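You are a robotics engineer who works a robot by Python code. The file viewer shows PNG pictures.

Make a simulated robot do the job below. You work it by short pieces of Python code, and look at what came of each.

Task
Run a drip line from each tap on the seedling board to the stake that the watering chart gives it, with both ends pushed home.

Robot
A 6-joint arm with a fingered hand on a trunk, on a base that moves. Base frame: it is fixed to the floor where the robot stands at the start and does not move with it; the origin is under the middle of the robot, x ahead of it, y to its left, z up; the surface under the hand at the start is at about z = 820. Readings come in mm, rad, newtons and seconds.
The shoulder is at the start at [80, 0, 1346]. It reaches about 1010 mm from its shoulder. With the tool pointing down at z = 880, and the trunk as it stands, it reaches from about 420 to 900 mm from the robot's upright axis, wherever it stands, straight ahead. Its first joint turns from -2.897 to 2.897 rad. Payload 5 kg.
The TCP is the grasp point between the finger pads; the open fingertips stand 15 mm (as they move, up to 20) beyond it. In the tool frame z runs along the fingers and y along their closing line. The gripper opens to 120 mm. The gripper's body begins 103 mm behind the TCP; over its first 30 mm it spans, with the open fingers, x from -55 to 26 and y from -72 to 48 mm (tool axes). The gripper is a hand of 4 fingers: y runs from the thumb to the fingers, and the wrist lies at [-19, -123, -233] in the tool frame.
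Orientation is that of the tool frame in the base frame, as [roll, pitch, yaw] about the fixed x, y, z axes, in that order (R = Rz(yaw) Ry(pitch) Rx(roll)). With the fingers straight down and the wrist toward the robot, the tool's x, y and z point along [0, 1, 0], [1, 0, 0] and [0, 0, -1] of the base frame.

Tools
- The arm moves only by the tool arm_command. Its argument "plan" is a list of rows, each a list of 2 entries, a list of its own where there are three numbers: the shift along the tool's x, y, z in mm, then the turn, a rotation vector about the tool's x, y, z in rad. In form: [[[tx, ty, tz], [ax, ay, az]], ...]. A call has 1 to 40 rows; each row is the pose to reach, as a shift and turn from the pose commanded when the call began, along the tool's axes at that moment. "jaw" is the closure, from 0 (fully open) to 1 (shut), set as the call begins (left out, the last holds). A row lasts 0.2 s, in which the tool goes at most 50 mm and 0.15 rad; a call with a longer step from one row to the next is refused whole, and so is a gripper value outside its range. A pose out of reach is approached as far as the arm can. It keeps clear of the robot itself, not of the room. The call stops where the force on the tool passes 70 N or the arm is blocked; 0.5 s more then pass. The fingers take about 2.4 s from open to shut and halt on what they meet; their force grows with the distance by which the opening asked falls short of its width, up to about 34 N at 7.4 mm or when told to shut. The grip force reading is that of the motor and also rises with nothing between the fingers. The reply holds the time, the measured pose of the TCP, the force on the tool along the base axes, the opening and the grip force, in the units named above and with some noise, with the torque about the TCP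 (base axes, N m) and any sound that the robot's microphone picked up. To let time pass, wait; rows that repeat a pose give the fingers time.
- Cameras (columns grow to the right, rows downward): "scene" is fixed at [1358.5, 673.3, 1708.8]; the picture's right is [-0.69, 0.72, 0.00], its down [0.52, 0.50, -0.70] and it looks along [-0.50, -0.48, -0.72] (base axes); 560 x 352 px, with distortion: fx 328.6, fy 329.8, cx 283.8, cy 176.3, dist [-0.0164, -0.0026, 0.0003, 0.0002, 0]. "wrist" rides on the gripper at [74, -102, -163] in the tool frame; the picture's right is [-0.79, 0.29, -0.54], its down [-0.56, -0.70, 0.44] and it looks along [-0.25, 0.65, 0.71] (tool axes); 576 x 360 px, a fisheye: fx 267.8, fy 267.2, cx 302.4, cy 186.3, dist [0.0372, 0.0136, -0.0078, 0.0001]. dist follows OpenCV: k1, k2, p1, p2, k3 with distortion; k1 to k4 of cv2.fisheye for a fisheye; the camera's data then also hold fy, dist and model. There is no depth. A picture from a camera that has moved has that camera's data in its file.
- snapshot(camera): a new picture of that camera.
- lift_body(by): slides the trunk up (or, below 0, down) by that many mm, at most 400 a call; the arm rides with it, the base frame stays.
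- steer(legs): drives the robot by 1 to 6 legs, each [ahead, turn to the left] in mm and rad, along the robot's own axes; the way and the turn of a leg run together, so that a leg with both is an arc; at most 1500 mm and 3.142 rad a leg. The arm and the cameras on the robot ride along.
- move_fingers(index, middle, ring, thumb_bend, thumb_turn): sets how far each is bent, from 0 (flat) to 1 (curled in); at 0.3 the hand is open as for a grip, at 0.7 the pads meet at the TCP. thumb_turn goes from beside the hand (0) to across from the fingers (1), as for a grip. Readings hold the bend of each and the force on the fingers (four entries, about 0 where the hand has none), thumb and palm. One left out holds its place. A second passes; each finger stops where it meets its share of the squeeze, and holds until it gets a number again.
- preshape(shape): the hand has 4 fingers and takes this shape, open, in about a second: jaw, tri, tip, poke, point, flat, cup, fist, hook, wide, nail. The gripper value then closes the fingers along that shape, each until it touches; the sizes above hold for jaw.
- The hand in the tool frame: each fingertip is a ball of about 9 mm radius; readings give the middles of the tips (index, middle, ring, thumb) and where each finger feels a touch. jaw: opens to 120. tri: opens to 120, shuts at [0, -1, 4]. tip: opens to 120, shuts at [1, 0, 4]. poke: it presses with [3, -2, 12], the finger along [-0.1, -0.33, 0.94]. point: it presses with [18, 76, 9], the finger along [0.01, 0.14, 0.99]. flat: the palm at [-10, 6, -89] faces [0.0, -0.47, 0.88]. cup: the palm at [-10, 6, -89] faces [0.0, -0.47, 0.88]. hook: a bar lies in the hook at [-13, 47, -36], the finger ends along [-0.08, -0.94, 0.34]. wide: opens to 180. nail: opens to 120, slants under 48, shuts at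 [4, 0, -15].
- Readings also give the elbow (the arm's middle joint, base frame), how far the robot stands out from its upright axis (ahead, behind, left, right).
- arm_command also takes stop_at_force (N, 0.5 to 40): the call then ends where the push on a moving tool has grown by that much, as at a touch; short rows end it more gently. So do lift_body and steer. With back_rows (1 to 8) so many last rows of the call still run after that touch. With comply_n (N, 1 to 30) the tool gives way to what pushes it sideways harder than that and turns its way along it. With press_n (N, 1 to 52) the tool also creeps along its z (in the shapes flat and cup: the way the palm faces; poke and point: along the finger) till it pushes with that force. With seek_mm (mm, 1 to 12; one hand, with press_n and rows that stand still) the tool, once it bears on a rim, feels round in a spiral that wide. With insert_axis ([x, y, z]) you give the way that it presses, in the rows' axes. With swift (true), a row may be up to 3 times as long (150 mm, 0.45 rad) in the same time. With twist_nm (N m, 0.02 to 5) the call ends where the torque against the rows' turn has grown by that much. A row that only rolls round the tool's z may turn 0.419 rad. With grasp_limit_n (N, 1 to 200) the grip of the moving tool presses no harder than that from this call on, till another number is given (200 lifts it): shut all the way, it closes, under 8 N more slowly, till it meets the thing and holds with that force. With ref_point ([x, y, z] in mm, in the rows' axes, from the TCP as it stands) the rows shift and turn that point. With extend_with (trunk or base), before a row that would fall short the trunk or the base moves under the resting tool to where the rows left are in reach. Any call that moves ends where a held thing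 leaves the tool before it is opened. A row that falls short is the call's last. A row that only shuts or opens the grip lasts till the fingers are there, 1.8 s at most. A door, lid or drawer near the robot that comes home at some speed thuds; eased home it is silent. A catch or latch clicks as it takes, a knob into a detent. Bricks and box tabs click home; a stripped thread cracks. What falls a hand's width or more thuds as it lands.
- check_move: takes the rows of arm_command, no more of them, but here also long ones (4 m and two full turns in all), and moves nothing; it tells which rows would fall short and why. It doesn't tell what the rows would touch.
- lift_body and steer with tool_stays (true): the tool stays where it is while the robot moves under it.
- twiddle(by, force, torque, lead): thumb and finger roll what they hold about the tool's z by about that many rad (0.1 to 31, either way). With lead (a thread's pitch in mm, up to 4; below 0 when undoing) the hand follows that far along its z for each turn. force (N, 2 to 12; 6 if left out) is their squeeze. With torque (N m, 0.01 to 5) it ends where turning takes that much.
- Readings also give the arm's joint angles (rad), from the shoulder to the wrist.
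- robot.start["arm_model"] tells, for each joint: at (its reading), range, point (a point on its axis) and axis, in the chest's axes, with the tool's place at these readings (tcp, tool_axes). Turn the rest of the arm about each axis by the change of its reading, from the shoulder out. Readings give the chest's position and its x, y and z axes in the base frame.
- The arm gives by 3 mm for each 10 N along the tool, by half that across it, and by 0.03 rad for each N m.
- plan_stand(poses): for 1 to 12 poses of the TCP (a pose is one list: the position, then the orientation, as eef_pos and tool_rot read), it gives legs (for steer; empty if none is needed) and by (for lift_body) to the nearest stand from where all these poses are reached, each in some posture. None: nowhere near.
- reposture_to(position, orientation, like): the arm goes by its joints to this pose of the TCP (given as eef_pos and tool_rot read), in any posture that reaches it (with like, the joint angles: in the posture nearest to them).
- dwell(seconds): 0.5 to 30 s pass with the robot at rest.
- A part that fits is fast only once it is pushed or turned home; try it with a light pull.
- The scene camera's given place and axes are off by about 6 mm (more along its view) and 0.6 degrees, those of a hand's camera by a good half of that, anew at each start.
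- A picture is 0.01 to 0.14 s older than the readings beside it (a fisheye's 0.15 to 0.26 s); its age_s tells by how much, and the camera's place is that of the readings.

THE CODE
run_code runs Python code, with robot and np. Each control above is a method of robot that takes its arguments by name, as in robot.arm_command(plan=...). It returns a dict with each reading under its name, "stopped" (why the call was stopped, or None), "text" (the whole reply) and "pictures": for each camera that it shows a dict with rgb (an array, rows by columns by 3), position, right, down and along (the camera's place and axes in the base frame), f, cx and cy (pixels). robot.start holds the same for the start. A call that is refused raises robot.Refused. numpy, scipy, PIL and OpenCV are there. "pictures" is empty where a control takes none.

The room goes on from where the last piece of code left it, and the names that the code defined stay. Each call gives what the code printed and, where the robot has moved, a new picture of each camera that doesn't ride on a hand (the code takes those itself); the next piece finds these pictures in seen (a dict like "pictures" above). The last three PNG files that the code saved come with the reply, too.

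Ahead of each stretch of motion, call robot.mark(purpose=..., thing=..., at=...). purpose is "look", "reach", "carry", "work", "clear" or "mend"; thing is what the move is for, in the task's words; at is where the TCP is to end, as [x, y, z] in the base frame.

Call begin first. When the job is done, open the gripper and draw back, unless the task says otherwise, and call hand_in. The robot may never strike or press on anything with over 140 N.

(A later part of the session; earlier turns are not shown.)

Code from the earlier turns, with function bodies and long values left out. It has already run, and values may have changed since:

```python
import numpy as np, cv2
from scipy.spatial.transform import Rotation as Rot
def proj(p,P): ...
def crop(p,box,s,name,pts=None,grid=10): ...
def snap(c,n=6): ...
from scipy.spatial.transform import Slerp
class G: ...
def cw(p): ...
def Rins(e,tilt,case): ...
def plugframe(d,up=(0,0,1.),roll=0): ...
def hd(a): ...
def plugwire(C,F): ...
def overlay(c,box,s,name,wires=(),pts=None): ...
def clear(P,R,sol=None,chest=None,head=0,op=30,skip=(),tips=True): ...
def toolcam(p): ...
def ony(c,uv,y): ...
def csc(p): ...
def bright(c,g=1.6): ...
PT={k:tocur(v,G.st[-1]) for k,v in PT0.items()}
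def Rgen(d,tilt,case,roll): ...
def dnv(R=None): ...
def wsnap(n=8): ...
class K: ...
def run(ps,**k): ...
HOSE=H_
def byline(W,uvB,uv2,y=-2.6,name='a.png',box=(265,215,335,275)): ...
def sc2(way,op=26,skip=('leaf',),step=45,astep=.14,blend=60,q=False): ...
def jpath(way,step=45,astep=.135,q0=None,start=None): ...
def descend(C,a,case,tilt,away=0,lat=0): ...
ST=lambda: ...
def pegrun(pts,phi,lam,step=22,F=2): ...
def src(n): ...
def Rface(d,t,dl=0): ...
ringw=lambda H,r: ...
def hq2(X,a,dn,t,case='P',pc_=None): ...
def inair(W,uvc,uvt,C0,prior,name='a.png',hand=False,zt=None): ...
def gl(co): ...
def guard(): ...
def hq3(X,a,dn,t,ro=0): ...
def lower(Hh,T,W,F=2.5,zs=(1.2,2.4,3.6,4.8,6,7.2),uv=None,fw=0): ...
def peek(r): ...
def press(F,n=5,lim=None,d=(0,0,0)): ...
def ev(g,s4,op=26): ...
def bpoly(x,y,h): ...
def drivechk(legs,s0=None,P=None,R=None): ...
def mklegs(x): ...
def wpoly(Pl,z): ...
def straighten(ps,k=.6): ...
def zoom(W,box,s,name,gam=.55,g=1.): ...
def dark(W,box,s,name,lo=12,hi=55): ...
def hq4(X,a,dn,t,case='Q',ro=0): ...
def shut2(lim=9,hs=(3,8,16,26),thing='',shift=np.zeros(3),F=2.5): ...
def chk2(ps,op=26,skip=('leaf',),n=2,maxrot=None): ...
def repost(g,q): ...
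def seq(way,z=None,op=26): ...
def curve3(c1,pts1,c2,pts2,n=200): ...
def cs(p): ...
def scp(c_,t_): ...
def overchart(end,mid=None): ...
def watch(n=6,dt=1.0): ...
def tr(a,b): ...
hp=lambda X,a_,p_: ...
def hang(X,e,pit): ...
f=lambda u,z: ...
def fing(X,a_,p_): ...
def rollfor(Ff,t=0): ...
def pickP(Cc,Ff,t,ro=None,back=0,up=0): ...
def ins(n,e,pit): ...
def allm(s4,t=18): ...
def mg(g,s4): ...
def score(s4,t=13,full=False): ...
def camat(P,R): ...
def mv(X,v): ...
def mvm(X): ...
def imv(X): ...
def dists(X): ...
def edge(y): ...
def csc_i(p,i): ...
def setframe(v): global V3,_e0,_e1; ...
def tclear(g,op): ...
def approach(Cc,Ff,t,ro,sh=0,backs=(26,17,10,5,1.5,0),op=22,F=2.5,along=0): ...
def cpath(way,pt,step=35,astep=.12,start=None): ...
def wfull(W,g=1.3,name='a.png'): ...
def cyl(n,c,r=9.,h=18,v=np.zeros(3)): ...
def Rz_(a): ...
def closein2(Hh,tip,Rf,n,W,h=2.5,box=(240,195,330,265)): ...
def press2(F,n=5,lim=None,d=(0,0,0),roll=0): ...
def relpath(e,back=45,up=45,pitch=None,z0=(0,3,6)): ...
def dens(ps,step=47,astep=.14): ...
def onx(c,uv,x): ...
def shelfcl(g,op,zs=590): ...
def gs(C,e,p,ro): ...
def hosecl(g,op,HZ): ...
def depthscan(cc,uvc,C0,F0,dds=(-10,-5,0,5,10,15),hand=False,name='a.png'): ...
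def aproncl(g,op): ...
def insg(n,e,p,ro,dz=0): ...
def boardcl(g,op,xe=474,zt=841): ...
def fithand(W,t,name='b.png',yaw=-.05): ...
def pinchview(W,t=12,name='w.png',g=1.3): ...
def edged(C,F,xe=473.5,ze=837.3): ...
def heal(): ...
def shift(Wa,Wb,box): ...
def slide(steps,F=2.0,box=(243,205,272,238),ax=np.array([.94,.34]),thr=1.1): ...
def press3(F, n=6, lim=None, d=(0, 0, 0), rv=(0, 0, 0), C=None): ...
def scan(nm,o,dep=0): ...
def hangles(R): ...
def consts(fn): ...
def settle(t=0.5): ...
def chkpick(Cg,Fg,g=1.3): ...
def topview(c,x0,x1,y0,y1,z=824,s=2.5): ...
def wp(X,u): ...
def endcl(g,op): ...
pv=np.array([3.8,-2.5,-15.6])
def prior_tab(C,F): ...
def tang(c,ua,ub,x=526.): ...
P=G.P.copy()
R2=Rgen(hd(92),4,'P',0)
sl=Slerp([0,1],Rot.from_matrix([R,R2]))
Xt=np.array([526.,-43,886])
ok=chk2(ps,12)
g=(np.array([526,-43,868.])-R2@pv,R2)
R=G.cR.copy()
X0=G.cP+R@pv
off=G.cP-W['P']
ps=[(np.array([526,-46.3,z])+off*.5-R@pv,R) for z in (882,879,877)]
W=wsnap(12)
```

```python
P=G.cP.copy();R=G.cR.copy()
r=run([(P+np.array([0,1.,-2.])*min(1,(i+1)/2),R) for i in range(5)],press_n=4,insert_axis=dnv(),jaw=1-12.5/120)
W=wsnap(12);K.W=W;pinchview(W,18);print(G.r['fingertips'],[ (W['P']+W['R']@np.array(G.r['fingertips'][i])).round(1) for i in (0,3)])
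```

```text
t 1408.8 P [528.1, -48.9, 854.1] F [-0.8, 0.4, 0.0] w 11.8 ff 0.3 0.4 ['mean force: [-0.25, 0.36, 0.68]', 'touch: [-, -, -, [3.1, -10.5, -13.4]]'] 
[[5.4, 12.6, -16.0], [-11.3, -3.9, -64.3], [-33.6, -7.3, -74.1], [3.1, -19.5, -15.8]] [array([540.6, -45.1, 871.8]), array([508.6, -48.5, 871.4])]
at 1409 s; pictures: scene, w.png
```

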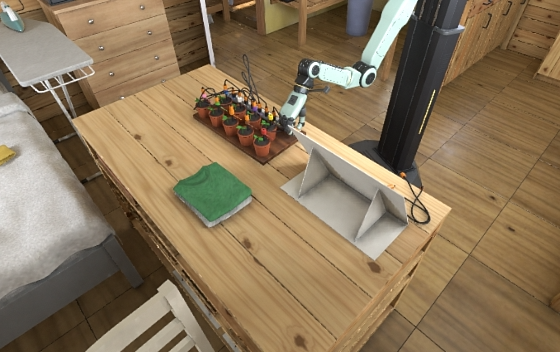

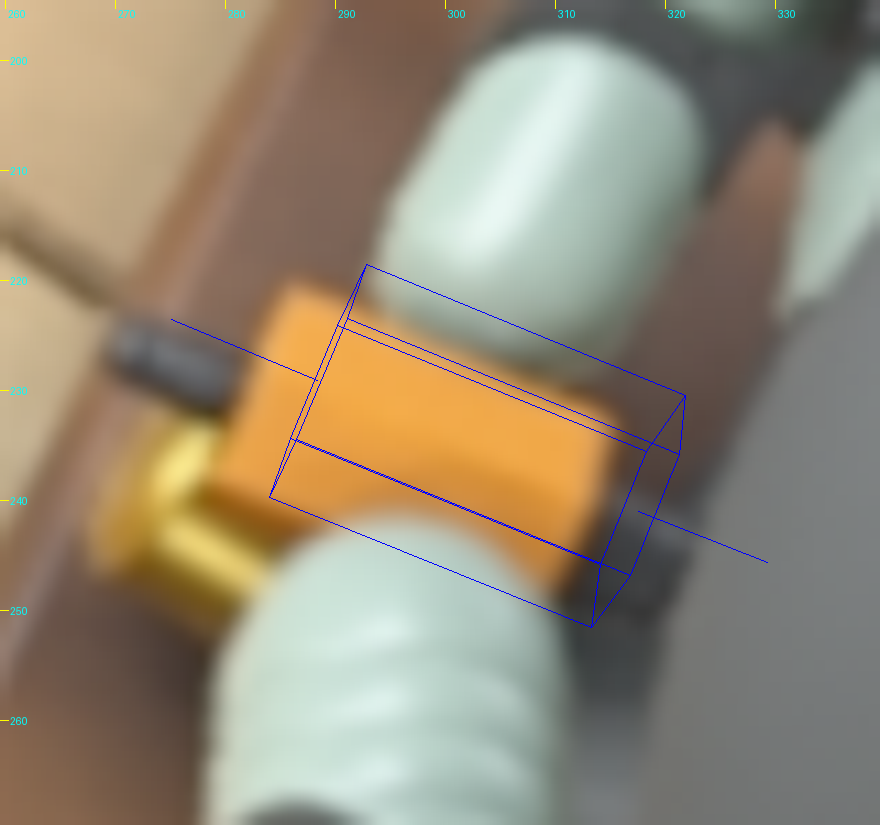

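```python
P=G.cP.copy();R=G.cR.copy()
r=run([(P+np.array([-0.5,.8,-1.0]),R),(P+np.array([-0.8,1.0,-1.7]),R)],stop_at_force=2.5)
r=run([(G.cP.copy(),R)]*3,jaw=1.0,grasp_limit_n=14)
W=wsnap(12);K.W=W;pinchview(W,18);print(G.r['fingertips'],[ (W['P']+W['R']@np.array(G.r['fingertips'][i])).round(1) for i in (0,3)])
```

```text
t 1409.4 P [528.2, -48.0, 853.7] F [-0.3, 0.4, -0.4] w 11.8 ff 0.1 0.5 ['touch: [-, -, -, [2.8, -11.4, -14.2]]'] 
t 1410.5 P [527.8, -47.8, 853.9] F [-1.7, 0.1, 0.9] w 6.8 ff 11.2 13.3 ['mean force: [-0.62, 0.23, 0.69]', 'touch: [[4.8, 4.7, -15.6], -, -, [1.7, -9.0, -13.9]]'] 
[[5.5, 11.2, -14.7], [-10.3, -5.4, -62.4], [-32.9, -8.0, -71.6], [2.2, -14.9, -16.0]] [array([537.5, -43.8, 869.3]), array([511.6, -48.1, 870.4])]
at 1411 s; pictures: scene, w.png
```

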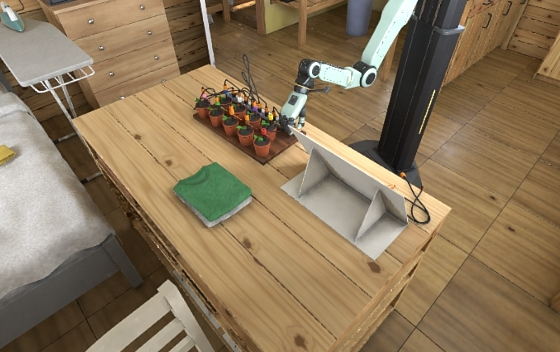

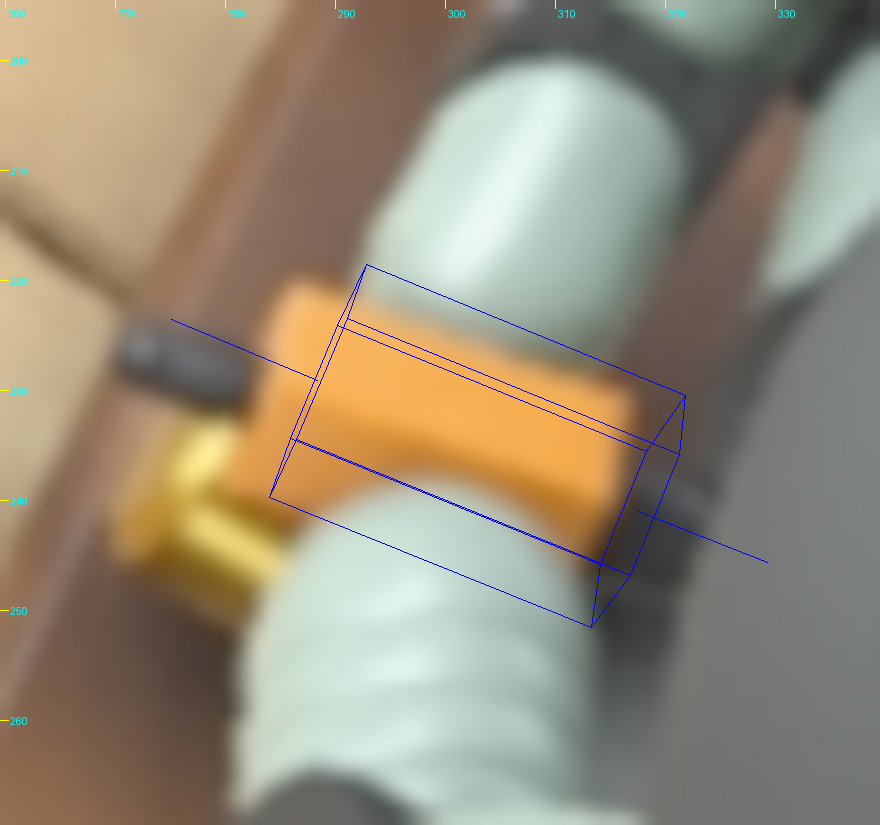

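```python
byline(W,(313,240),(270.3,226.3),y=-1.9,name=None)
Rp=G.cR.copy();Rt=Rins(-18,28,'P')@Rz_(3);sl=Slerp([0,1],Rot.from_matrix([Rp,Rt]))
way=[wp([524,-42,905],.03),wp([490,-45,990],.35),wp([440,-110,1045],.7),wp([430,-235,1025],1)]
print(seq(way,op=10))
ps=jpath(way,step=35);ok=chk2(ps,10,('leaf','board'))
if ok:
    robot.mark(purpose='carry',thing='tap 3 line to the white stake',at=insg('white',-10,26,3)[0].round().tolist())
    r=run(ps+[ps[-1]]*2)
    W=wsnap(12);K.W=W;pinchview(W,24);S=snap('scene',20);cS=csc(S);crop(S,(195,35,335,150),8,'s1.png');wfull(W)
```

```text
C [  5.9  -1.9 -12.6] tilt 27.1 tip [24.1 -1.9 -3.3] len 31.7
[(0.5, -1.5, -0.2, 21), (0.45, -1.6, -0.6, 108), (0.33, -1.6, -1.2, 158), (0.48, -1.5, -2.0, 63)]
turn 1.60 net 1.59 way 357 q7 -1.99..-0.20
rows 16 marg 0.33 maxdq 0.19 [(5.2, 'labels', 'hand', 0), (17.6, 'pots', 'hand', 0)] ok
t 1414.3 P [442.8, -237.9, 1021.2] F [-0.2, -0.8, -0.5] w 6.6 ff 12.3 12.2 ['mean force: [-0.18, -0.03, -0.61]', 'touch: [[4.6, 5.1, -15.8], -, -, [3.1, -9.4, -15.7]]']
at 1414 s; pictures: scene, w.png, s1.png, a.png
```

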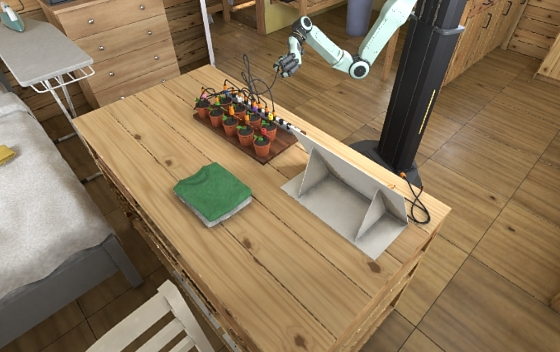

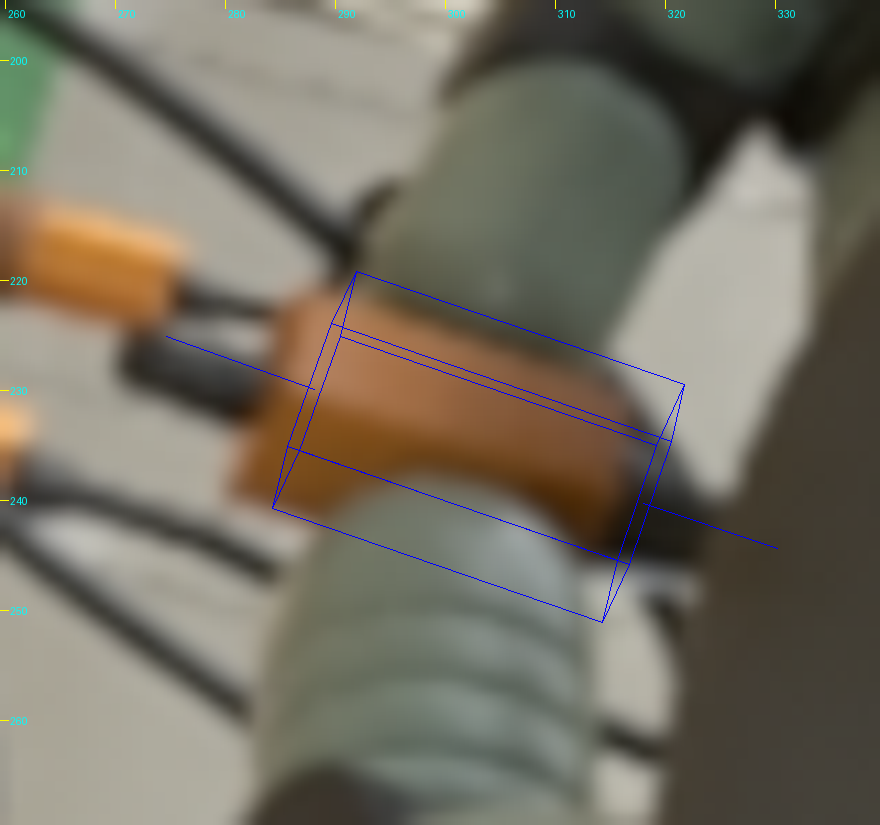

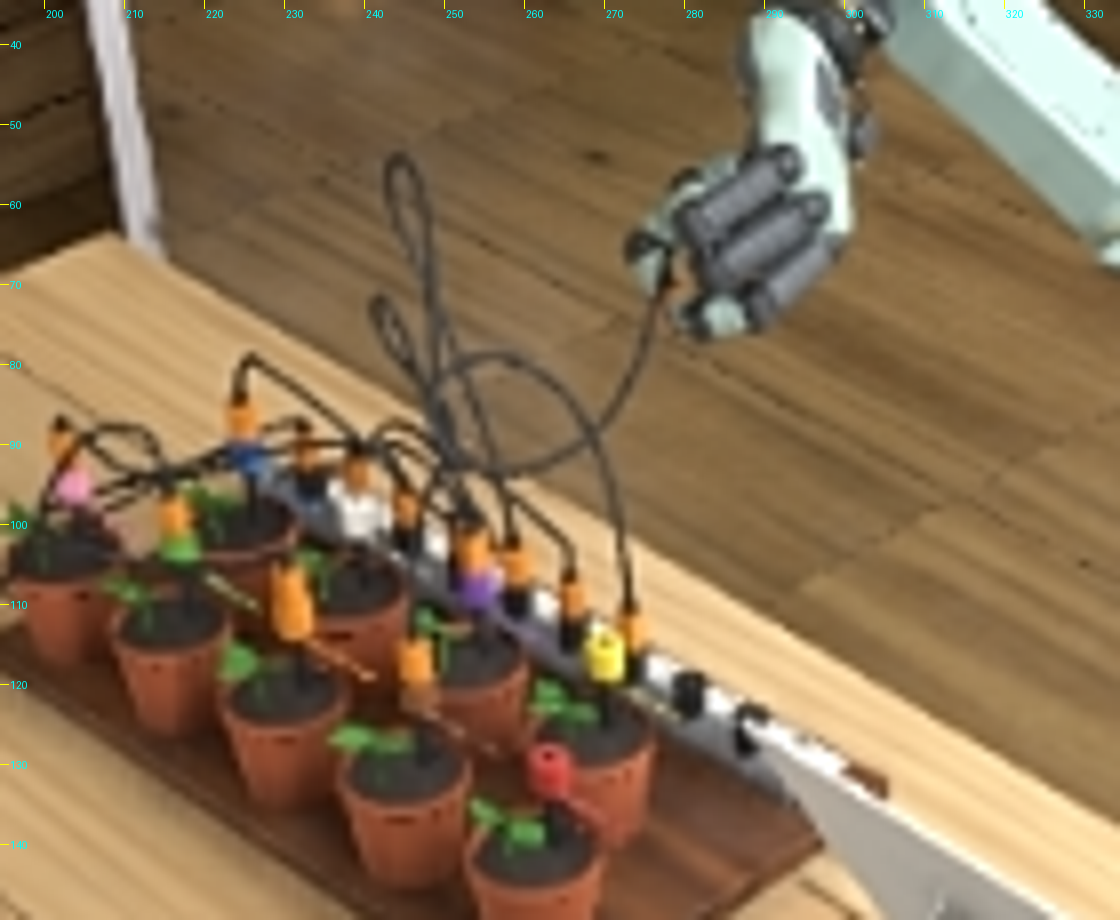

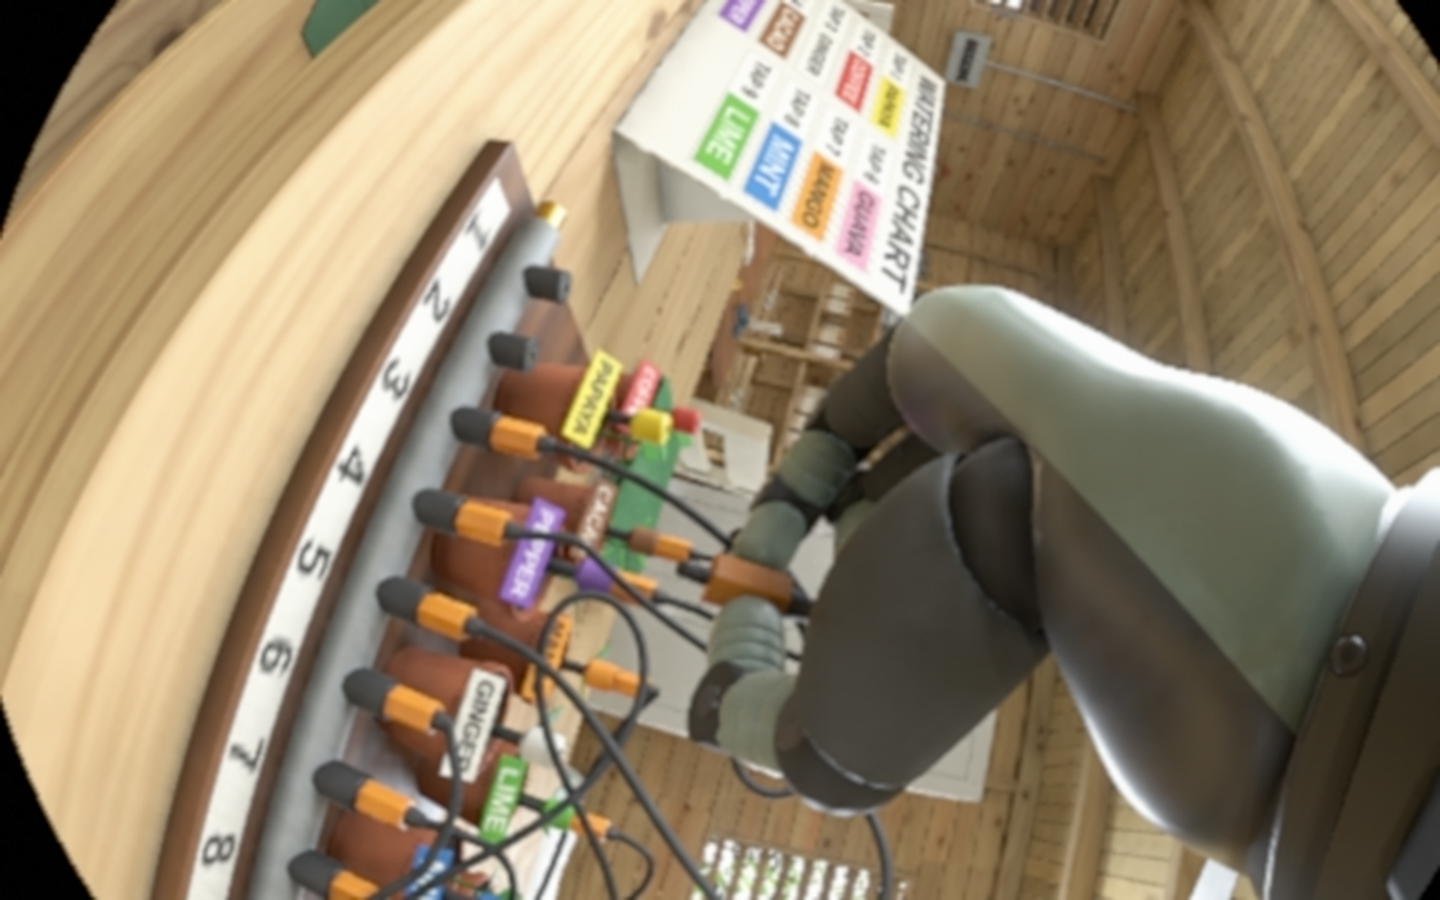

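```python
c=cw(W);L=[np.stack([np.array(v)[:-1],np.array(v)[1:]],1) for v in HOSE.values()]
overlay(cw(bright(W,1.2)),(130,170,400,360),5,'w.png',L+[cyl('white',c,9,18)])
overlay(cS,(195,35,300,130),11,'s1.png',L)
for k,v in HOSE.items(): print(k,np.array(v)[::max(1,len(v)//12)].round().astype(int).tolist())
```

```text
D [[524, -356, 912], [545, -360, 938], [575, -378, 942], [602, -402, 938], [626, -427, 930], [649, -453, 919], [680, -465, 915], [700, -444, 922], [709, -412, 932], [704, -377, 938], [696, -343, 946], [685, -310, 955], [681, -277, 970]]
C [[593, -409, 978], [591, -383, 994], [589, -352, 977], [589, -325, 954], [590, -298, 930], [597, -269, 913], [607, -246, 931], [598, -262, 960], [579, -289, 974], [559, -318, 968], [544, -346, 952], [532, -374, 932]]
E [[680, -361, 975], [692, -376, 1001], [706, -405, 994], [715, -432, 972], [718, -456, 945], [719, -477, 917], [717, -498, 888], [699, -521, 868], [664, -520, 874], [631, -509, 883], [600, -495, 894], [570, -477, 904], [541, -457, 910]]
A [[524, -266, 912], [512, -274, 945], [500, -282, 978], [491, -289, 1012], [482, -295, 1046], [488, -292, 1079], [502, -282, 1111], [524, -268, 1117], [550, -250, 1101], [571, -236, 1079], [579, -230, 1044], [586, -225, 1010]]
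at 1414 s; pictures: w.png, s1.png
```

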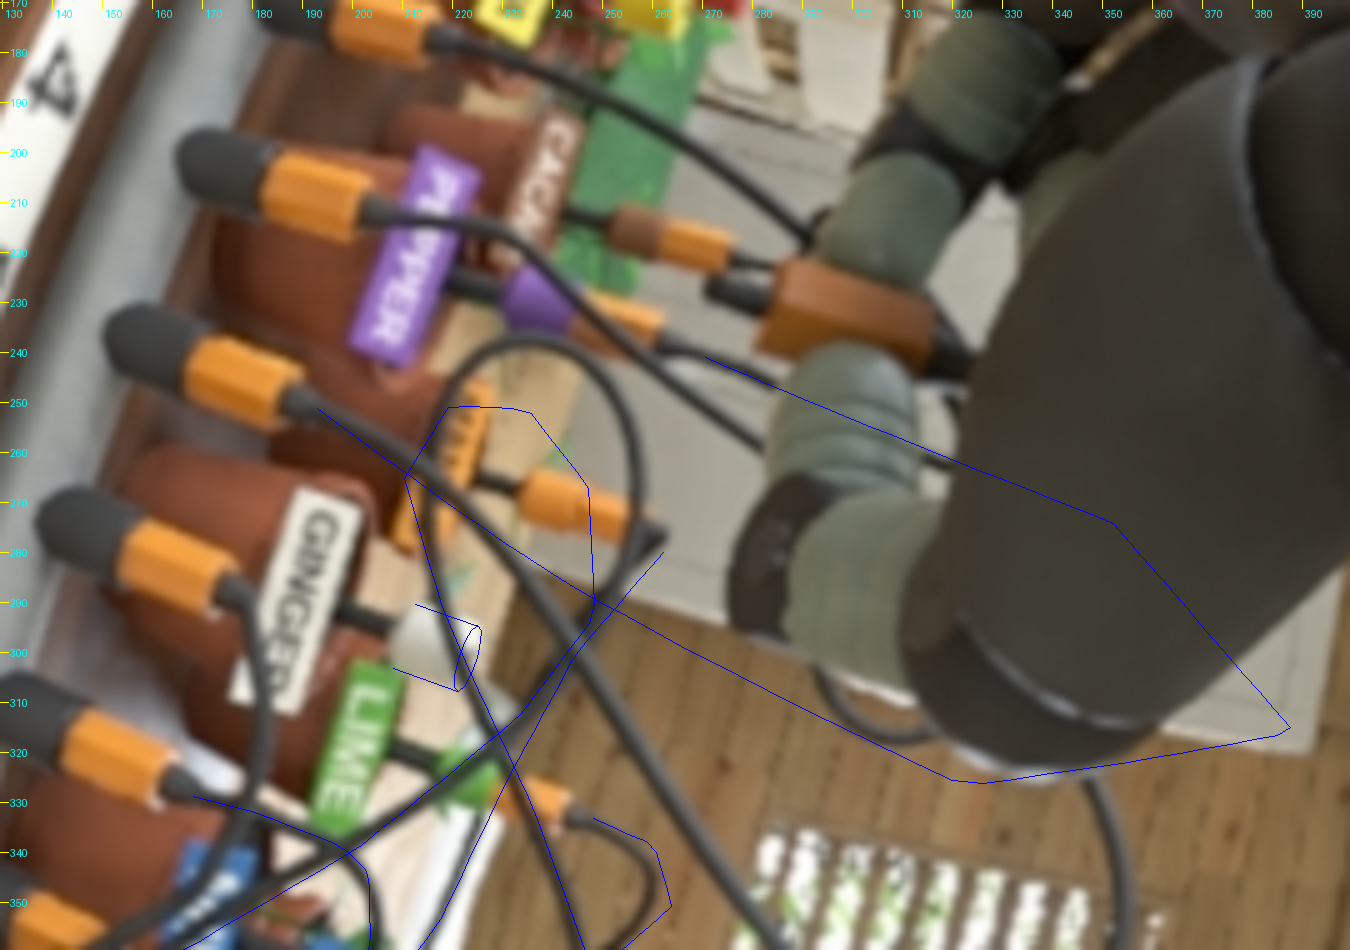

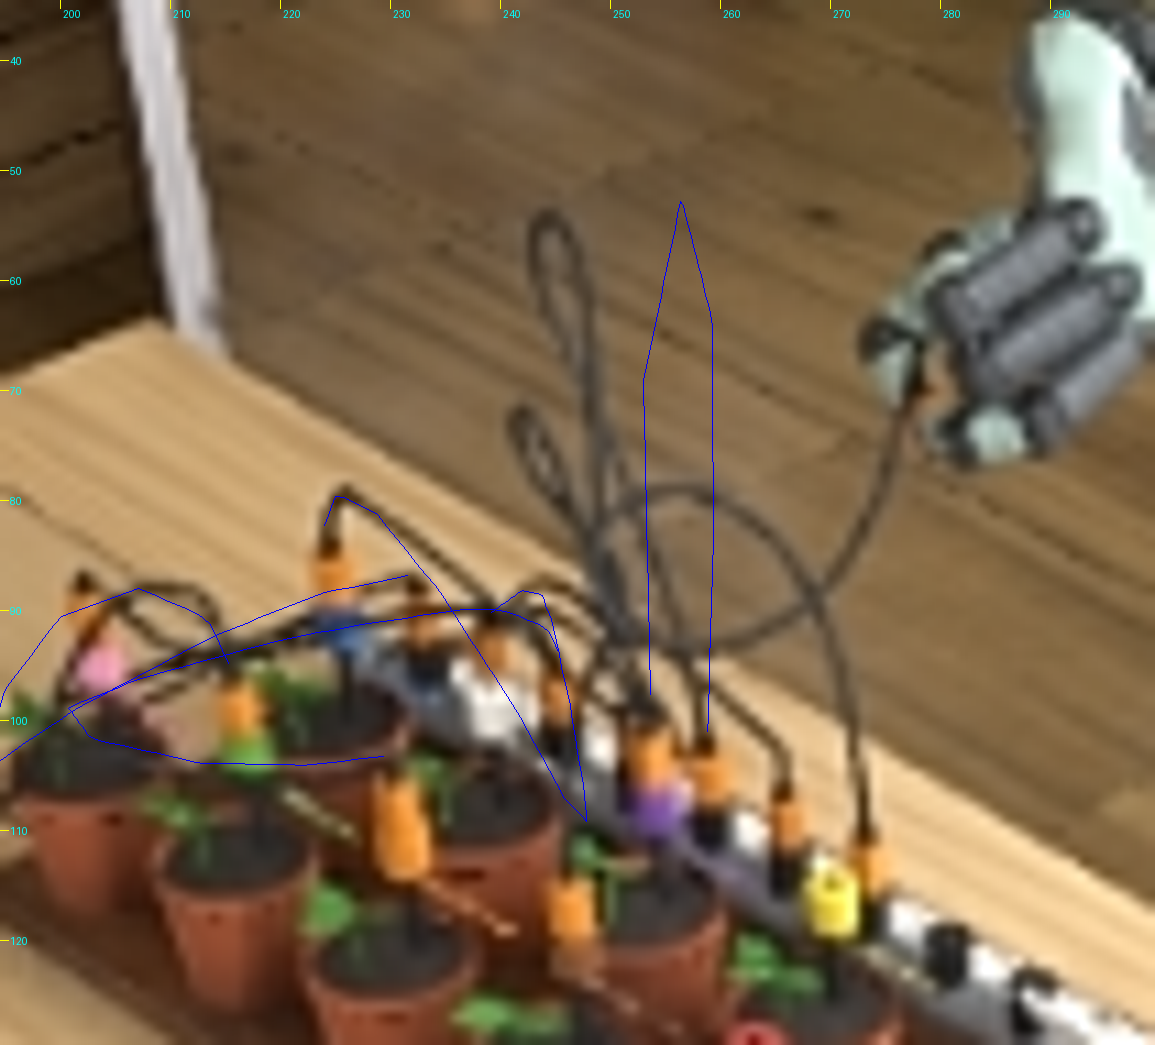

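```python
Aw=[(205,258),(220,270),(233,284),(245,300),(258,320),(272,341),(285,358)]
print(curve3(c,Aw,cS,[(259,102),(257,92),(252,78),(249,68),(247,58),(244.5,54),(243,59),(245,68),(249,80),(251,92)]))
Cw1=[(180,350),(200,338),(225,321),(240,304),(252,286),(257,268),(254,250),(245,240),(235,237.5),(224,242),(217,255)]
print(curve3(c,Cw1,cS,[(232,90),(238,89.5),(241,88.5),(244,87.2),(247,88),(250,91),(252,96),(252,103),(250,108)]))
Cw2=[(215,275),(217,292),(222,305),(230,322),(238,342),(246,358)]
print(curve3(c,Cw2,cS,[(225.5,79),(232,84),(238,89),(243,93),(247,98),(250,104)]))
print(c['position'])
crop(bright(W,1.2),(195,270,260,335),14,'w.png')
```

```text
[[(np.float64(0.4), [523, -269, 928])], [(np.float64(0.1), [522, -276, 949])], [(np.float64(0.1), [520, -285, 967]), (np.float64(0.7), [548, -286, 960])], [(np.float64(0.1), [518, -297, 984]), (np.float64(0.6), [538, -299, 981])], [(np.float64(0.5), [514, -312, 1003]), (np.float64(0.0), [530, -314, 1001])], [(np.float64(0.2), [508, -327, 1021]), (np.float64(0.1), [524, -330, 1021])], [(np.float64(0.3), [503, -339, 1037]), (np.float64(0.6), [521, -343, 1038])]]
[[(np.float64(0.1), [514, -369, 935])], [(np.float64(0.2), [527, -353, 948])], [(np.float64(0.2), [545, -329, 964])], [(np.float64(0.0), [553, -306, 974])], [(np.float64(0.0), [562, -282, 979])], [(np.float64(0.1), [571, -260, 977])], [(np.float64(0.2), [586, -238, 964])], [(np.float64(0.1), [602, -227, 945])], [(np.float64(5.6), [607, -229, 931])], [(np.float64(5.6), [597, -241, 921])], [(np.float64(0.2), [571, -259, 924])]]
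[[(np.float64(0.2), [569, -284, 930])], [(np.float64(0.0), [566, -303, 940])], [(np.float64(0.1), [567, -316, 950])], [(np.float64(0.3), [575, -334, 964])], [(np.float64(0.3), [583, -356, 979])], [(np.float64(0.0), [590, -375, 993])]]
[ 243.87 -272.79 1032.39]
at 1414 s; pictures: w.png
```

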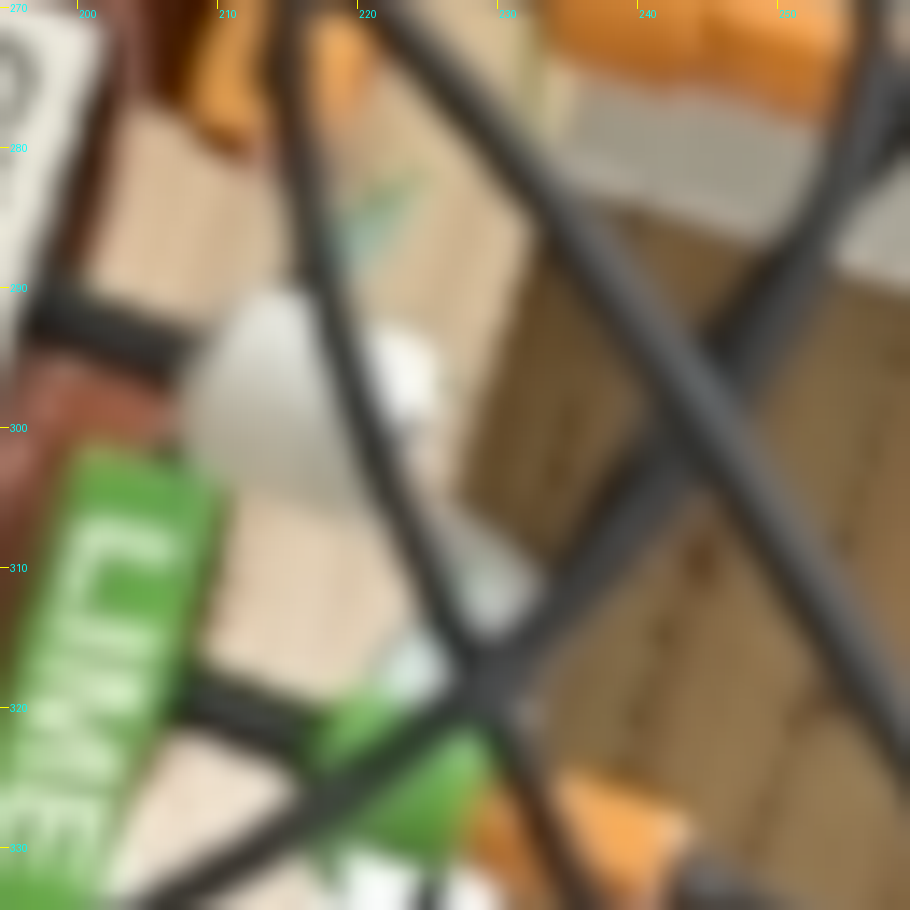

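```python
HOSE['A']=np.array([[524,-266,912],[523,-269,928],[522,-276,949],[520,-285,967],[518,-297,984],[514,-312,1003],[508,-327,1021],[503,-339,1037],[502,-350,1065],[510,-348,1095],[530,-325,1100],[552,-290,1075],[575,-250,1030],[592,-222,985]],float)
HOSE['C']=np.array([[593,-409,978],[590,-375,993],[583,-356,979],[575,-334,964],[567,-316,950],[566,-303,940],[569,-284,930],[571,-259,924],[600,-235,930],[602,-227,945],[586,-238,964],[571,-260,977],[562,-282,979],[553,-306,974],[545,-329,964],[527,-353,948],[514,-369,935]],float)
byline(W,(314,239.7),(270.3,226.8),y=-1.9,name='a.png',box=(260,205,335,260))
way=[gs([440,-350,1030],-22,28,3),gs([485,-408,1035],-22,28,3),gs([555,-400,1035],-20,28,3),gs([584,-350,1022],-15,27,3),gs([590,-316,1002],-12,27,3)]
print(seq(way,op=10))
ps=jpath(way,step=30);ok=chk2(ps,10,('leaf','h_A','h_C'))
print([(hosecl(g,10,HOSE['A']),hosecl(g,10,HOSE['C'])) for g in ps])
```

```text
C [  5.4  -1.9 -13.1] tilt 29.6 tip [23.3 -1.9 -3. ] len 32.4
[(0.49, -1.5, -2.1, 45), (0.55, -1.5, -2.2, 8), (0.65, -1.4, -2.3, -11), (0.66, -1.3, -2.3, -10), (0.63, -1.3, -2.4, -14)]
turn 0.27 net 0.11 way 369 q7 -2.37..-2.00
rows 15 marg 0.48 maxdq 0.12 [(48.5, 'purple', 'hand', 14), (49.4, 'white', 'hand', 14)] ok
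[(93.5, 132.2), (81.1, 126.1), (71.2, 120.2), (57.7, 115.3), (41.3, 102.9), (23.3, 93.5), (12.1, 88.7), (6.5, 85.8), (-2.8, 64.7), (-9.2, 46.7), (-12.5, 31.8), (-16.1, 23.7), (-11.1, 19.7), (-8.4, 17.3), (-13.9, 15.6)]
at 1414 s; pictures: scene, a.png
```

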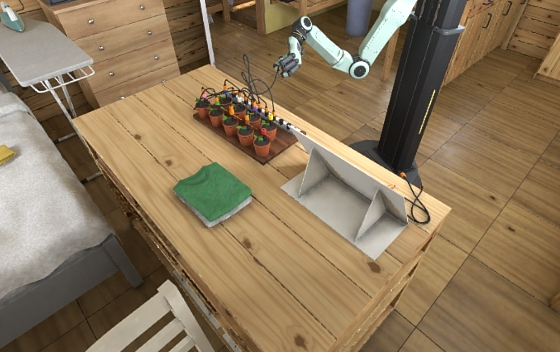

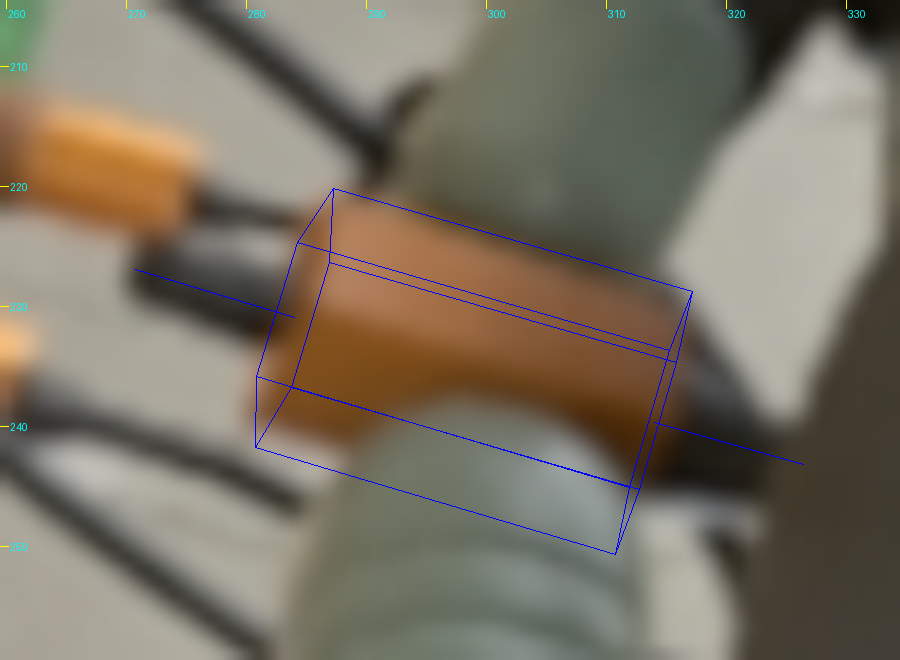

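```python
def byline2(W,uvB,uv2,yB=-1.5,yT=-3.,name='a.png',box=(260,205,335,260)):
    tc=toolcam(W);B=ony(tc,uvB,yB);T=ony(tc,uv2,yT);d=(T-B)/np.linalg.norm(T-B)
    K.d=d;K.Ch=B+11*d;K.tip=B+31.5*d
    print('C',K.Ch.round(1),'tilt %.1f yaw %.1f'%(np.degrees(np.arctan2(d[2],abs(d[0]))),np.degrees(np.arcsin(d[1]))),'tip',K.tip.round(1),'len %.1f'%np.linalg.norm(T-B))
    if name: overlay(toolcam(bright(W,1.3)),box,12,name,[plugwire(K.Ch,plugframe(d,up=(0,1.,0)))])
byline2(W,(314,239.7),(270.3,226.8),-1.2,-3.5,None)
way[-2]=gs([584,-350,1022],-15,26,4);way[-1]=gs([590,-316,1002],-12,25,5)
ps=jpath(way,step=28);ok=chk2(ps,10,('leaf','h_A','h_C'))
if ok:
    r=run(ps+[ps[-1]]*2)
    W=wsnap(12);K.W=W;crop(bright(W,1.4),(205,180,340,275),9,'w.png');S=snap('scene',20);cS=csc(S);crop(S,(195,35,305,135),10,'s1.png');wfull(W);print(proj(cw(W),PT['white']+[1.1,-1.1,.8]))
```

```text
C [  5.5  -2.  -13.3] tilt 22.8 yaw -4.1 tip [24.3 -3.5 -5.4] len 32.0
turn 0.27 net 0.11 way 368 q7 -2.39..-2.00
rows 16 marg 0.48 maxdq 0.11 [(48.9, 'blue', 'hand', 13), (48.9, 'purple', 'hand', 15)] ok
t 1418.1 P [604.8, -318.8, 1000.2] F [0.2, -1.0, -0.4] w 6.6 ff 12.5 12.4 ['mean force: [0.03, -0.3, -0.26]', 'touch: [[5.3, 5.3, -16.5], -, -, [3.0, -9.1, -16.1]]'] 
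[223.81 213.82]
at 1418 s; pictures: scene, w.png, s1.png, a.png
```

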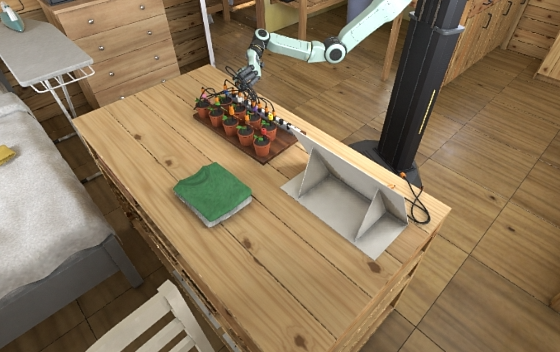

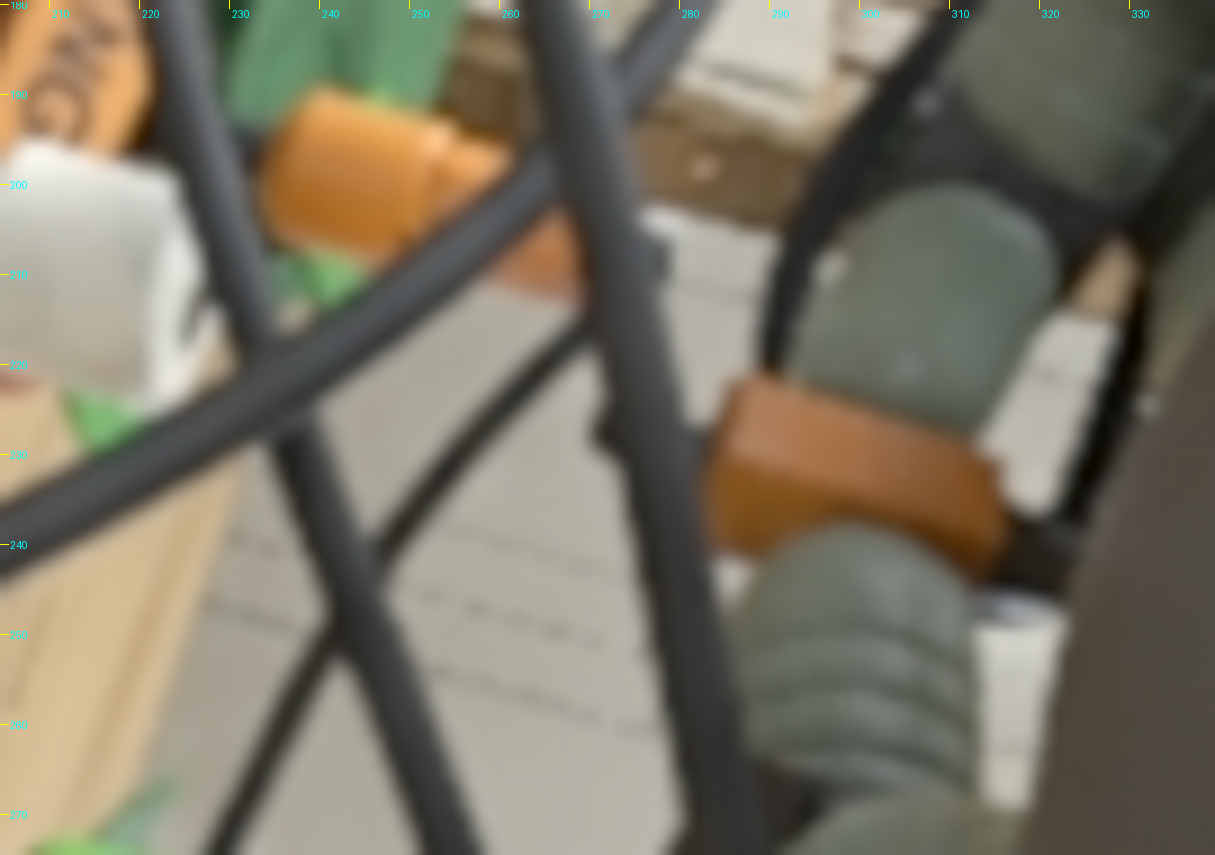

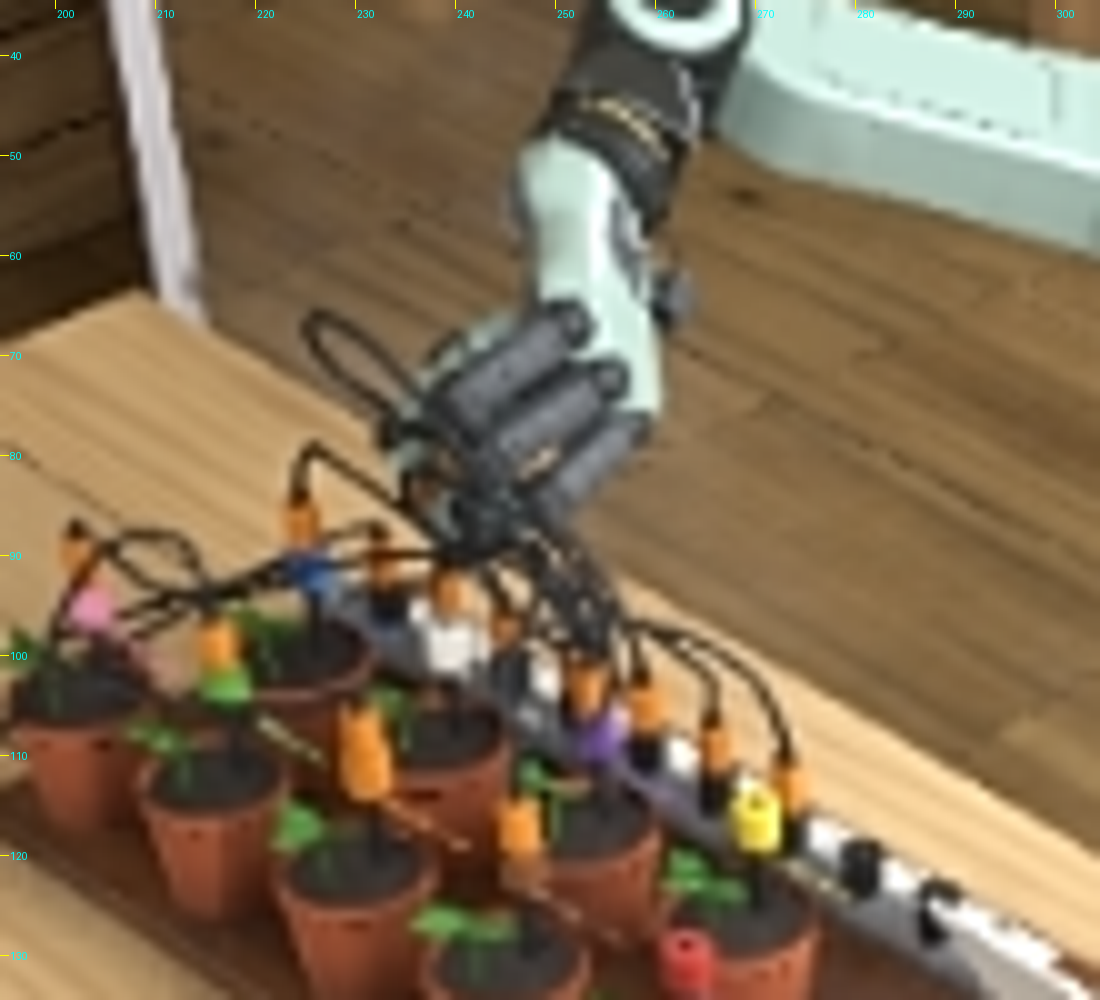

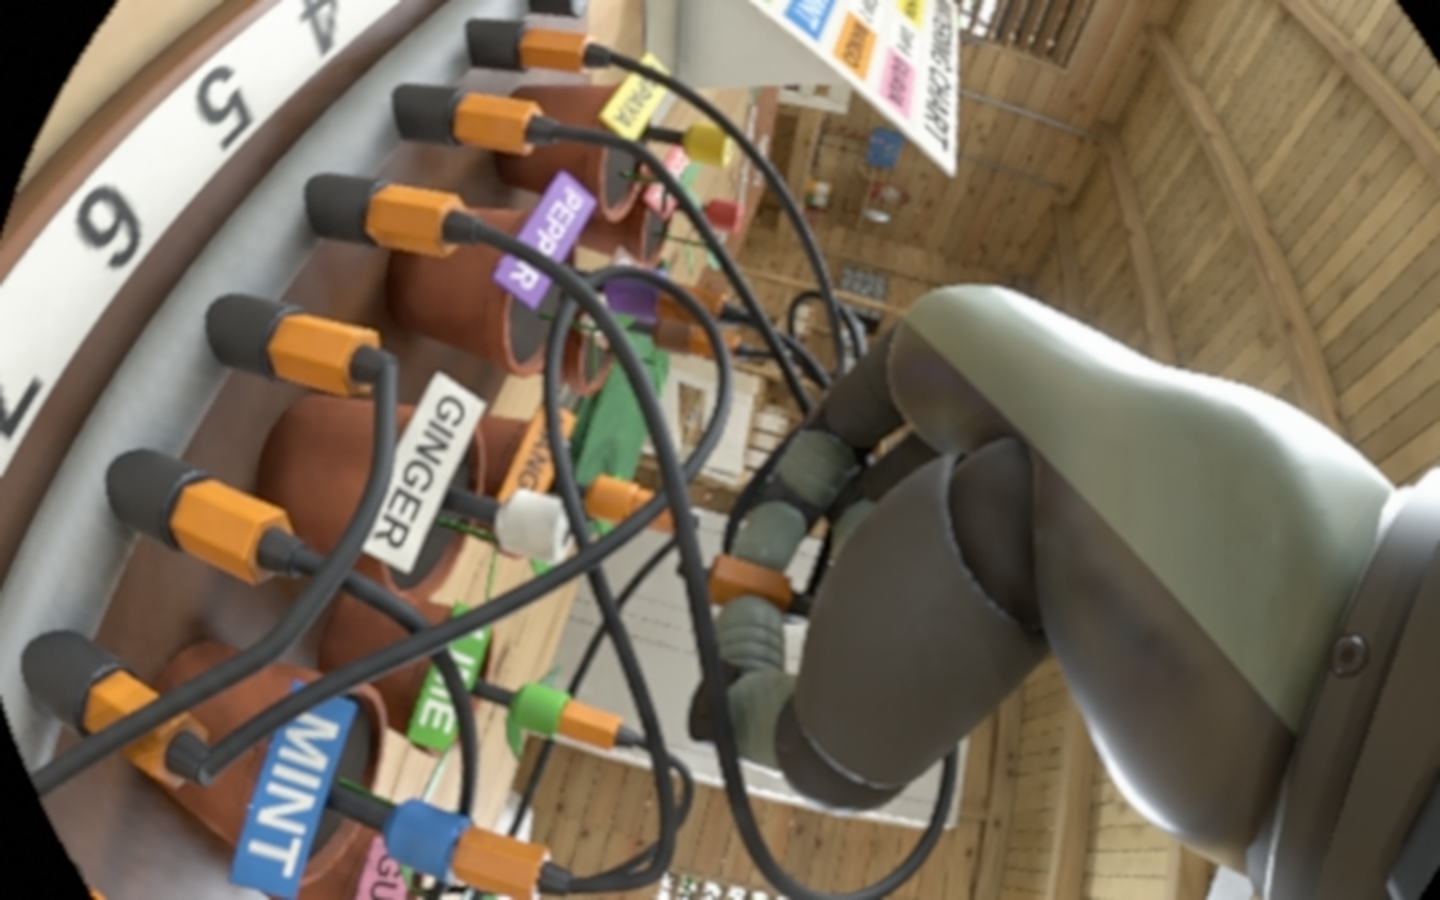

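```python
c=cw(W);v=np.array([1.1,-1.1,.8])
L=[cyl(n,c,9,18,v) for n in('white','blue','purple','orange','green','yellow')]+[cyl(n,c,9,18,np.array([.5,-.5,-.4])) for n in('t4','t5','t6','t7')]
overlay(cw(bright(W,1.4)),(140,170,290,360),7,'w.png',L);overlay(cw(bright(W,1.6)),(30,20,310,240),5,'w2.png',L);
```

```text
at 1418 s; pictures: w.png, w2.png
```

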